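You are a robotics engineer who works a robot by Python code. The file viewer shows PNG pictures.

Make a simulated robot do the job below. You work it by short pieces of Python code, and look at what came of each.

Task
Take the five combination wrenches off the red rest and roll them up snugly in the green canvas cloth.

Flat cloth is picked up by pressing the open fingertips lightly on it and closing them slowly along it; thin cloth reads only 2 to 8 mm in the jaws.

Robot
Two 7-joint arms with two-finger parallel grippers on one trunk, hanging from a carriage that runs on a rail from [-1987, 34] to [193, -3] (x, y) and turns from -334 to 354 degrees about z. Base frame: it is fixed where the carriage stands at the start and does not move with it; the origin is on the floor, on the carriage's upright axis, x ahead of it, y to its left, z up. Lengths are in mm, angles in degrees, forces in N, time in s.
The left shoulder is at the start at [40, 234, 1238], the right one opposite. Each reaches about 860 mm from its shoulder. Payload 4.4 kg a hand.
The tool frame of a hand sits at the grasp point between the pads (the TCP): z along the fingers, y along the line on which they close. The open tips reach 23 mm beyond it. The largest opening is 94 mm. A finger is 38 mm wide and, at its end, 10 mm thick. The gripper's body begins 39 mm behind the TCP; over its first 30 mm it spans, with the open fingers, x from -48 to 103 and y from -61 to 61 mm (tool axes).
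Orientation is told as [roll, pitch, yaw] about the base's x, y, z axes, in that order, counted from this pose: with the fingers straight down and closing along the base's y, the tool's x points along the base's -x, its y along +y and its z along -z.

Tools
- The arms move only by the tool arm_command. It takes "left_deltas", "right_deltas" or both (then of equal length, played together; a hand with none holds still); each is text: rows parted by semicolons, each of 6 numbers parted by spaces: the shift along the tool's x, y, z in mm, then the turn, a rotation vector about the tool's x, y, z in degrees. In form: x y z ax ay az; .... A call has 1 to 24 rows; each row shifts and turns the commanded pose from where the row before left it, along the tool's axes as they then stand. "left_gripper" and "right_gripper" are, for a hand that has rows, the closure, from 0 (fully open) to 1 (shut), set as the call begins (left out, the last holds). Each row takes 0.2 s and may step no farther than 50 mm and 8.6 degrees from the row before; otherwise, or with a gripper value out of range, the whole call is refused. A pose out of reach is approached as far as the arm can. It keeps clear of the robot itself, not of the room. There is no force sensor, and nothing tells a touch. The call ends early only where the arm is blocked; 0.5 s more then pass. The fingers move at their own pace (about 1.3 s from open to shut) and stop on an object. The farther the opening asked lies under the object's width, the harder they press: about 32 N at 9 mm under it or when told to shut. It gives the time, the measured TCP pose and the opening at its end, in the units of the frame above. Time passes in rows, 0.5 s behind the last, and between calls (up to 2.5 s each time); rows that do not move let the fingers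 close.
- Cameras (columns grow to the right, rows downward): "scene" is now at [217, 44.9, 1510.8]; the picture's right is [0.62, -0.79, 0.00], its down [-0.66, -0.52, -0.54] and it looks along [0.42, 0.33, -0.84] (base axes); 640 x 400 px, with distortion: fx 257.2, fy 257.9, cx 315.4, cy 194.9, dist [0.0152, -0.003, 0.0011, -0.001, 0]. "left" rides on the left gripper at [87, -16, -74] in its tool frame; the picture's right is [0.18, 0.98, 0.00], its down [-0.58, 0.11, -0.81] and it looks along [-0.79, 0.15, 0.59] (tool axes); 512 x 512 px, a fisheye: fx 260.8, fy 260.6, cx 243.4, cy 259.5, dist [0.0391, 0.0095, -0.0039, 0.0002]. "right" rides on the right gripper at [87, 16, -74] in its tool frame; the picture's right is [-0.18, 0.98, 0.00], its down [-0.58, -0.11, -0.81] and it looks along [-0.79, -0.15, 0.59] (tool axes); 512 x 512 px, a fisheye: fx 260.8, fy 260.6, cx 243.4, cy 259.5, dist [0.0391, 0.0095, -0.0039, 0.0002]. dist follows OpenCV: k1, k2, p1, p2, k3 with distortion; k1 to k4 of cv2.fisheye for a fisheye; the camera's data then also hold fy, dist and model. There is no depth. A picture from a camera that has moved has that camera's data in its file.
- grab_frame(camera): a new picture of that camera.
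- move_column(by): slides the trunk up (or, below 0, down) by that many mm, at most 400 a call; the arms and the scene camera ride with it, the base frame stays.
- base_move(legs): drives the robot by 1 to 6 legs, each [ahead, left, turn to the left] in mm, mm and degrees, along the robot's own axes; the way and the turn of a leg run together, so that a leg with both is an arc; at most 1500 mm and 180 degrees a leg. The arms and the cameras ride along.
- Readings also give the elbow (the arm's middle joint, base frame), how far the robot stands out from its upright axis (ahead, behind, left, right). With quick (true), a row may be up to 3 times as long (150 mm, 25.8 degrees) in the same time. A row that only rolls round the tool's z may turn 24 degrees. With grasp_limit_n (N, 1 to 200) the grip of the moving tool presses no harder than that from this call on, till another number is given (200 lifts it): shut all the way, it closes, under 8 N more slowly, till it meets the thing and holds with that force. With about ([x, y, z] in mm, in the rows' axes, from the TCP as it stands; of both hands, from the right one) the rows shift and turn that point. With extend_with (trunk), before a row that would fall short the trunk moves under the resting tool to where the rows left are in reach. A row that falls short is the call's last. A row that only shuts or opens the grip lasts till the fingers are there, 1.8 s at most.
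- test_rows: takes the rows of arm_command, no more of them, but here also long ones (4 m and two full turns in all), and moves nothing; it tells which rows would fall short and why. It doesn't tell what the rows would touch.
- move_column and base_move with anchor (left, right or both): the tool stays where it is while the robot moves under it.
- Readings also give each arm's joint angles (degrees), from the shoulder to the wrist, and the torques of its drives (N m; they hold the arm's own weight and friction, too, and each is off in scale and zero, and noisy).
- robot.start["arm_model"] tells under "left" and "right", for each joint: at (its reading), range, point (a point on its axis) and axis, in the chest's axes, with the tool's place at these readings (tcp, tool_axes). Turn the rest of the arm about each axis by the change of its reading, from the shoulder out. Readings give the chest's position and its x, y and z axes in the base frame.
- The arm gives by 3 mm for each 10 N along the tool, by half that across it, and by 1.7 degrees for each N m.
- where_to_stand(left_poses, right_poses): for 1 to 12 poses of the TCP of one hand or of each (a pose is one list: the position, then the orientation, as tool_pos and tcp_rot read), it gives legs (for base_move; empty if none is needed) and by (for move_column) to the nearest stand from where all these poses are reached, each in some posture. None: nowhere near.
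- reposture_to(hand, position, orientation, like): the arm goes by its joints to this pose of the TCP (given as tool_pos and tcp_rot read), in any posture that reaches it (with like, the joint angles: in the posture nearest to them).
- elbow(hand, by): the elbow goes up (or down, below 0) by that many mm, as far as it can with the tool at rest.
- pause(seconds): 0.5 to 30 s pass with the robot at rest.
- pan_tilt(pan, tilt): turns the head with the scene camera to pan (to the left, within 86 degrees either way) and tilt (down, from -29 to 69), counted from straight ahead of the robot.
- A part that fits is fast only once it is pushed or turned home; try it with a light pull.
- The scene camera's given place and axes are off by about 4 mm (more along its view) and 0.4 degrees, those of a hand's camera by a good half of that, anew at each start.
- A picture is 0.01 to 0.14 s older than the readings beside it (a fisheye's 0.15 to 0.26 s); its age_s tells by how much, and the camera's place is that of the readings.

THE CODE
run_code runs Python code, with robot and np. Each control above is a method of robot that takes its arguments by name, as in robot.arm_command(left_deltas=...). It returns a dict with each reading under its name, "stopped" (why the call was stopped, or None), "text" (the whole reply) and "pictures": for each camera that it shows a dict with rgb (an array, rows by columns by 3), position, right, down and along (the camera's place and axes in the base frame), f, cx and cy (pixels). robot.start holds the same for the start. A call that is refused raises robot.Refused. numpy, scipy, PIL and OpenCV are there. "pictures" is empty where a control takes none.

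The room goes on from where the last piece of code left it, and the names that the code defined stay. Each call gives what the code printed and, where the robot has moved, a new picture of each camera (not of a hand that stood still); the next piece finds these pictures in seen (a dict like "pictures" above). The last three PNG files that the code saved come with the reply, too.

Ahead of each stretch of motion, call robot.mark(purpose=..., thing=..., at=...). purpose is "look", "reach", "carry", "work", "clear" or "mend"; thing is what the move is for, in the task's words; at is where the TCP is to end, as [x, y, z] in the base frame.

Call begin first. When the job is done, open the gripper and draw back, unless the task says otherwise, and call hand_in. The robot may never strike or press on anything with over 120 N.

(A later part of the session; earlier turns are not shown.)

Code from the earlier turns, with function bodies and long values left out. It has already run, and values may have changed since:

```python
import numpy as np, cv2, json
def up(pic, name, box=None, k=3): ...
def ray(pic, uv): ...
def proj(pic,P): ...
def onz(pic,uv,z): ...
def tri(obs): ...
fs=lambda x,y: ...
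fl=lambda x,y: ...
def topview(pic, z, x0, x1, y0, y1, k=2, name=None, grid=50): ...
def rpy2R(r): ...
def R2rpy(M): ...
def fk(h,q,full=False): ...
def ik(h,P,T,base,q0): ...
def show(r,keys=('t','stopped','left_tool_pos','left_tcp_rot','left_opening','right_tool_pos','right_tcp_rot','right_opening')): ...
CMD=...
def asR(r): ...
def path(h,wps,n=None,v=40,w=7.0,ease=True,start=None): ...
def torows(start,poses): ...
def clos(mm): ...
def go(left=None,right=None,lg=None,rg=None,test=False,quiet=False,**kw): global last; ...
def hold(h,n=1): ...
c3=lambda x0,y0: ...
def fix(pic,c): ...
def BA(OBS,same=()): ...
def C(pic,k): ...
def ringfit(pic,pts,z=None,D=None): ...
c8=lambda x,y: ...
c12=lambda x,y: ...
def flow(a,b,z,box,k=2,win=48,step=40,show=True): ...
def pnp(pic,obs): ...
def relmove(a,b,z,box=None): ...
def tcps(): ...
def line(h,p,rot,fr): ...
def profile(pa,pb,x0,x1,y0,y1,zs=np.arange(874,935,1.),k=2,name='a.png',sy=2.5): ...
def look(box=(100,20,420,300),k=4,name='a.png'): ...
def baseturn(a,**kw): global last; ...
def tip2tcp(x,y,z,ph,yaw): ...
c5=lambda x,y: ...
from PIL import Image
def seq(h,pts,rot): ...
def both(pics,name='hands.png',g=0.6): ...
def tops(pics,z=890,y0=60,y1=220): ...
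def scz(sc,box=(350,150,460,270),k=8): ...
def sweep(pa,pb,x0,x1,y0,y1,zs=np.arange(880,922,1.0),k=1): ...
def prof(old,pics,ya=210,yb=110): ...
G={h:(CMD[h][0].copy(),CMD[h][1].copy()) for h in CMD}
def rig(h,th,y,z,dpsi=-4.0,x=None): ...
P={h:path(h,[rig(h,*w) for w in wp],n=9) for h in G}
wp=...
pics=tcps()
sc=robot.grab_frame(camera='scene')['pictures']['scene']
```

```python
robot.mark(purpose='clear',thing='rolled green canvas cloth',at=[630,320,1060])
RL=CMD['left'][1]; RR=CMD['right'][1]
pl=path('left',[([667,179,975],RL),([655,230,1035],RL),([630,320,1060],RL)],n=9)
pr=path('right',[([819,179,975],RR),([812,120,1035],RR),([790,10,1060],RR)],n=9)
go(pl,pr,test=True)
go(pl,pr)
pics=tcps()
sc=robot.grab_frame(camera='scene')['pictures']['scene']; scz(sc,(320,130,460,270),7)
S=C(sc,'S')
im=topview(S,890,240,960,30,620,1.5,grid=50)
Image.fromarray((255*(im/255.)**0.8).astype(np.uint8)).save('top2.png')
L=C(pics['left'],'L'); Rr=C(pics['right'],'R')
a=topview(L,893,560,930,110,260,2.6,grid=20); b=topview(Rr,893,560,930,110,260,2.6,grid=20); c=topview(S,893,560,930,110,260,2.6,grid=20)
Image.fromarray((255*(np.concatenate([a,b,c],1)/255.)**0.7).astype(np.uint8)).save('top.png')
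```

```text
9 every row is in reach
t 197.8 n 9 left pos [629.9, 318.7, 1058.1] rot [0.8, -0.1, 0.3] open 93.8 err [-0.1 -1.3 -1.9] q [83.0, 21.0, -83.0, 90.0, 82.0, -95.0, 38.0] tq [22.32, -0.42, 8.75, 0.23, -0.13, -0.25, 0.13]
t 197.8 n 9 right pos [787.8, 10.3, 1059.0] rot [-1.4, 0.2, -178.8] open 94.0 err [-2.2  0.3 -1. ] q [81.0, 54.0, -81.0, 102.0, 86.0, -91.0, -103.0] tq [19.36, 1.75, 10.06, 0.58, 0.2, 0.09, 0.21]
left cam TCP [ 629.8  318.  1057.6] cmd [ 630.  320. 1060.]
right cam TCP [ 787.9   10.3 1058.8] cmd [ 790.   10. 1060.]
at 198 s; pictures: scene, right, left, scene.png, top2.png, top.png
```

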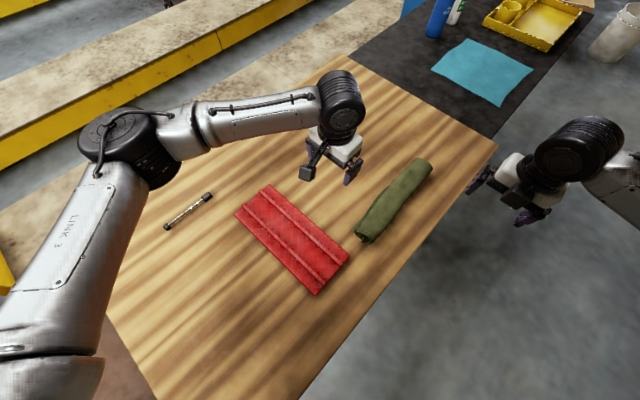

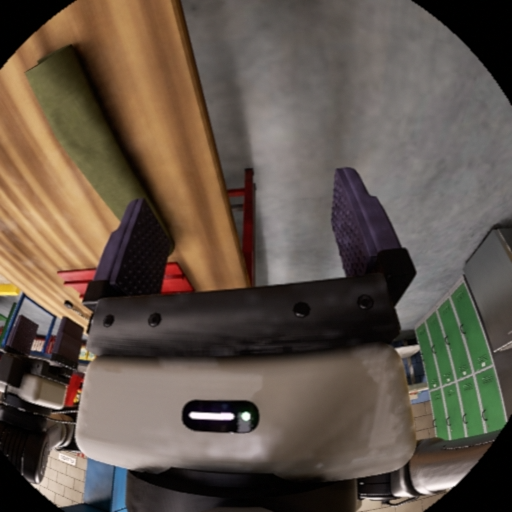

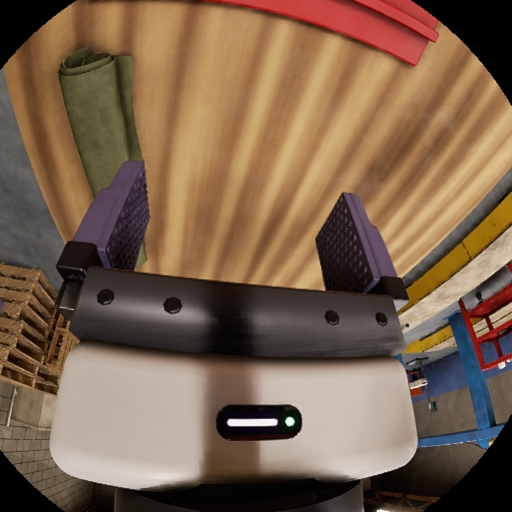

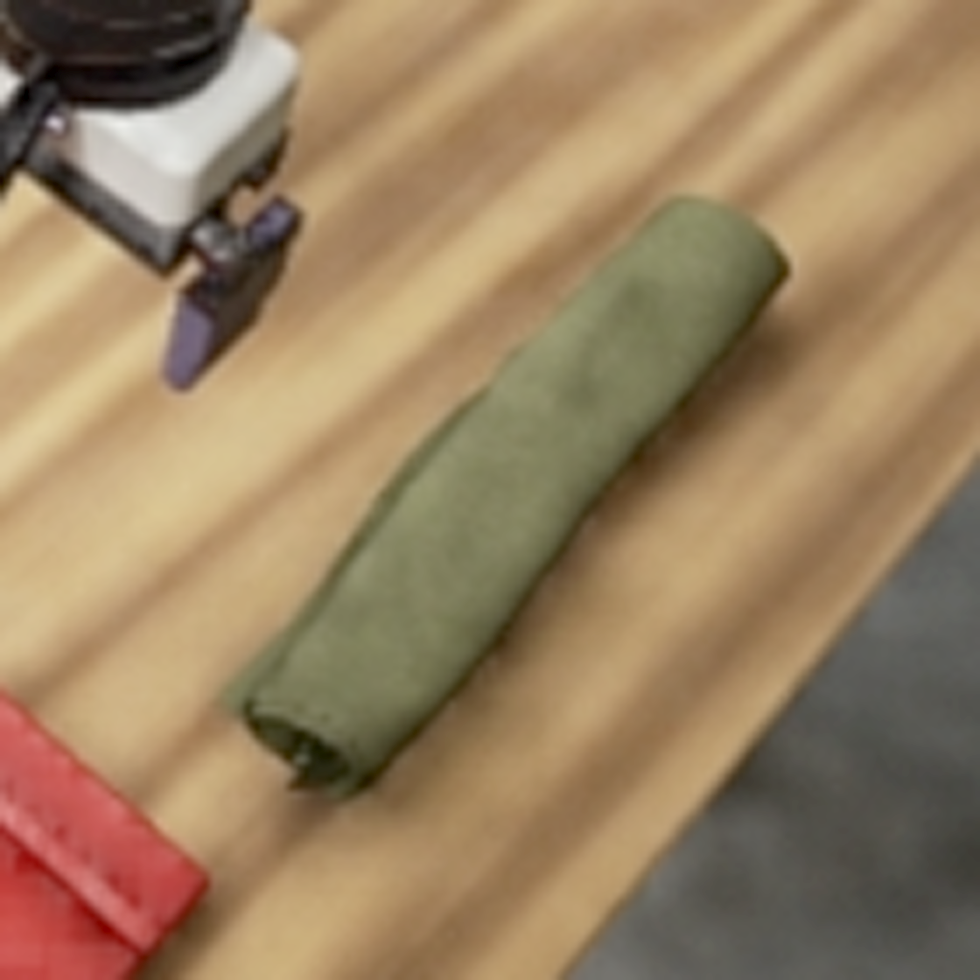

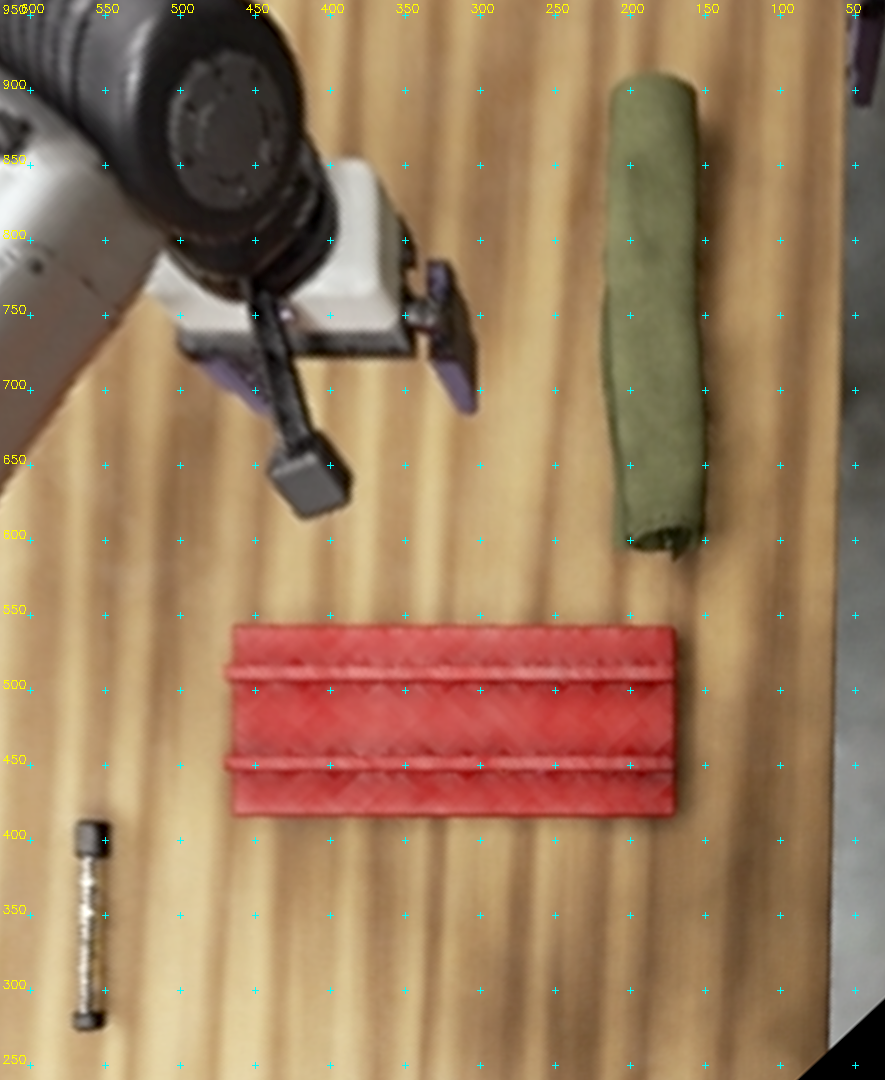

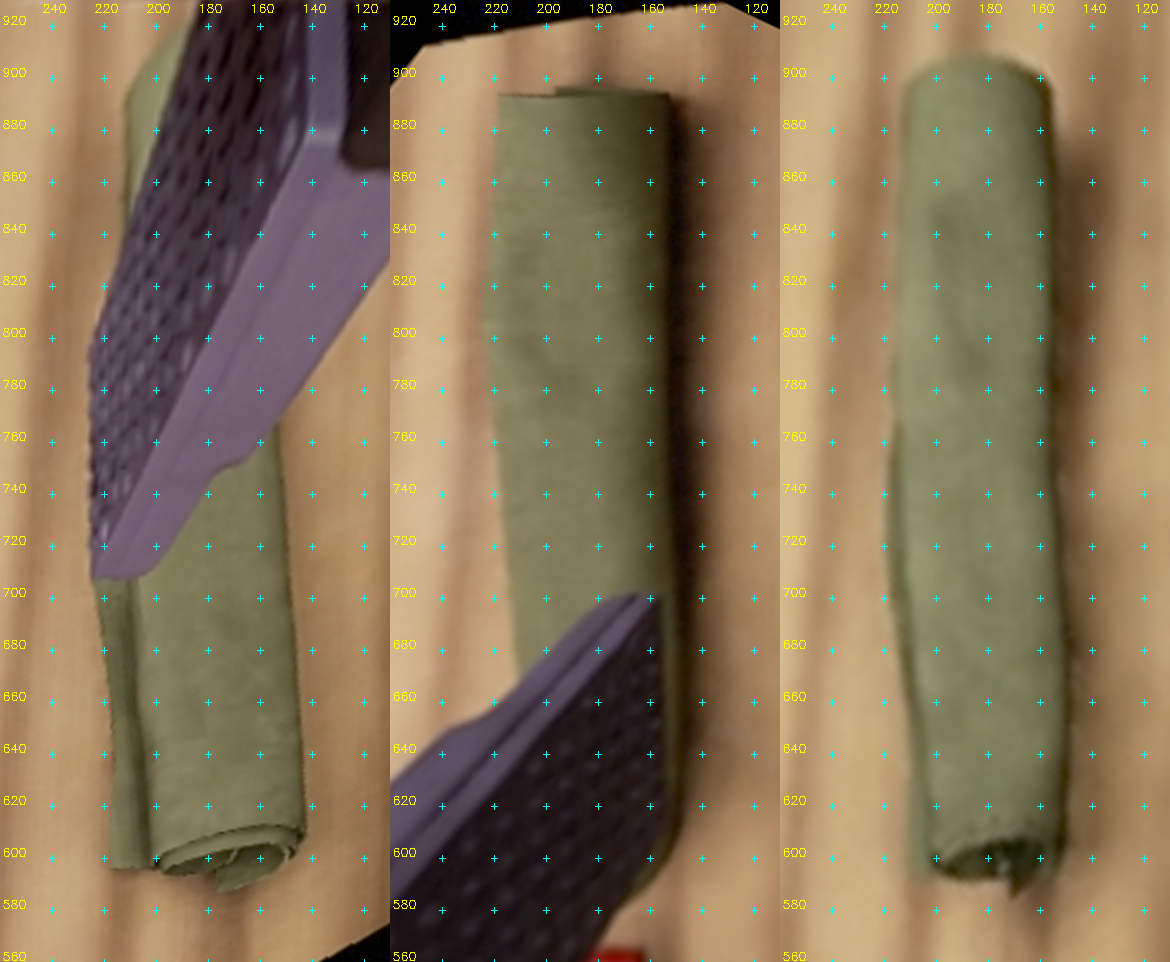

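```python
robot.pause(seconds=4)
sc2=robot.grab_frame(camera='scene')['pictures']['scene']
a=topview(C(sc,'S'),893,560,930,110,260,2.6,grid=20); b=topview(C(sc2,'S'),893,560,930,110,260,2.6,grid=20)
Image.fromarray((255*(np.concatenate([a,b],1)/255.)**0.7).astype(np.uint8)).save('top.png')
```

```text
at 202 s; pictures: scene, top.png
```

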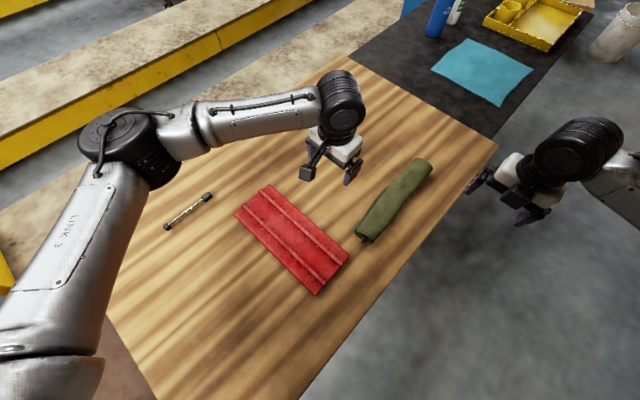

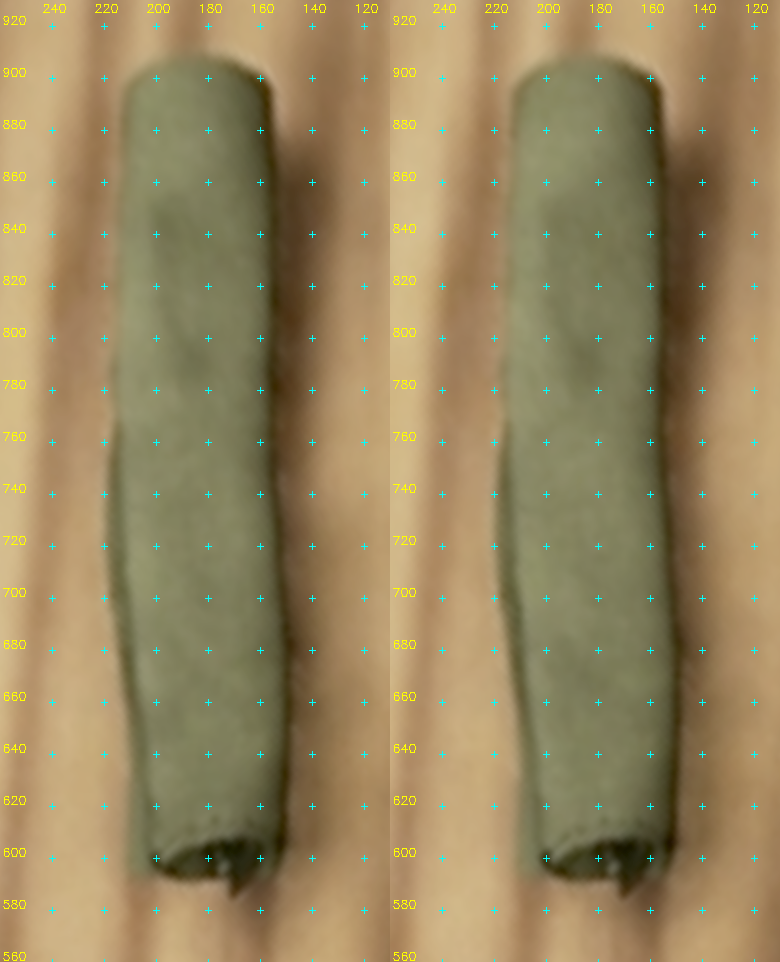

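Request:
hand_in()

```text
Handed in.
```

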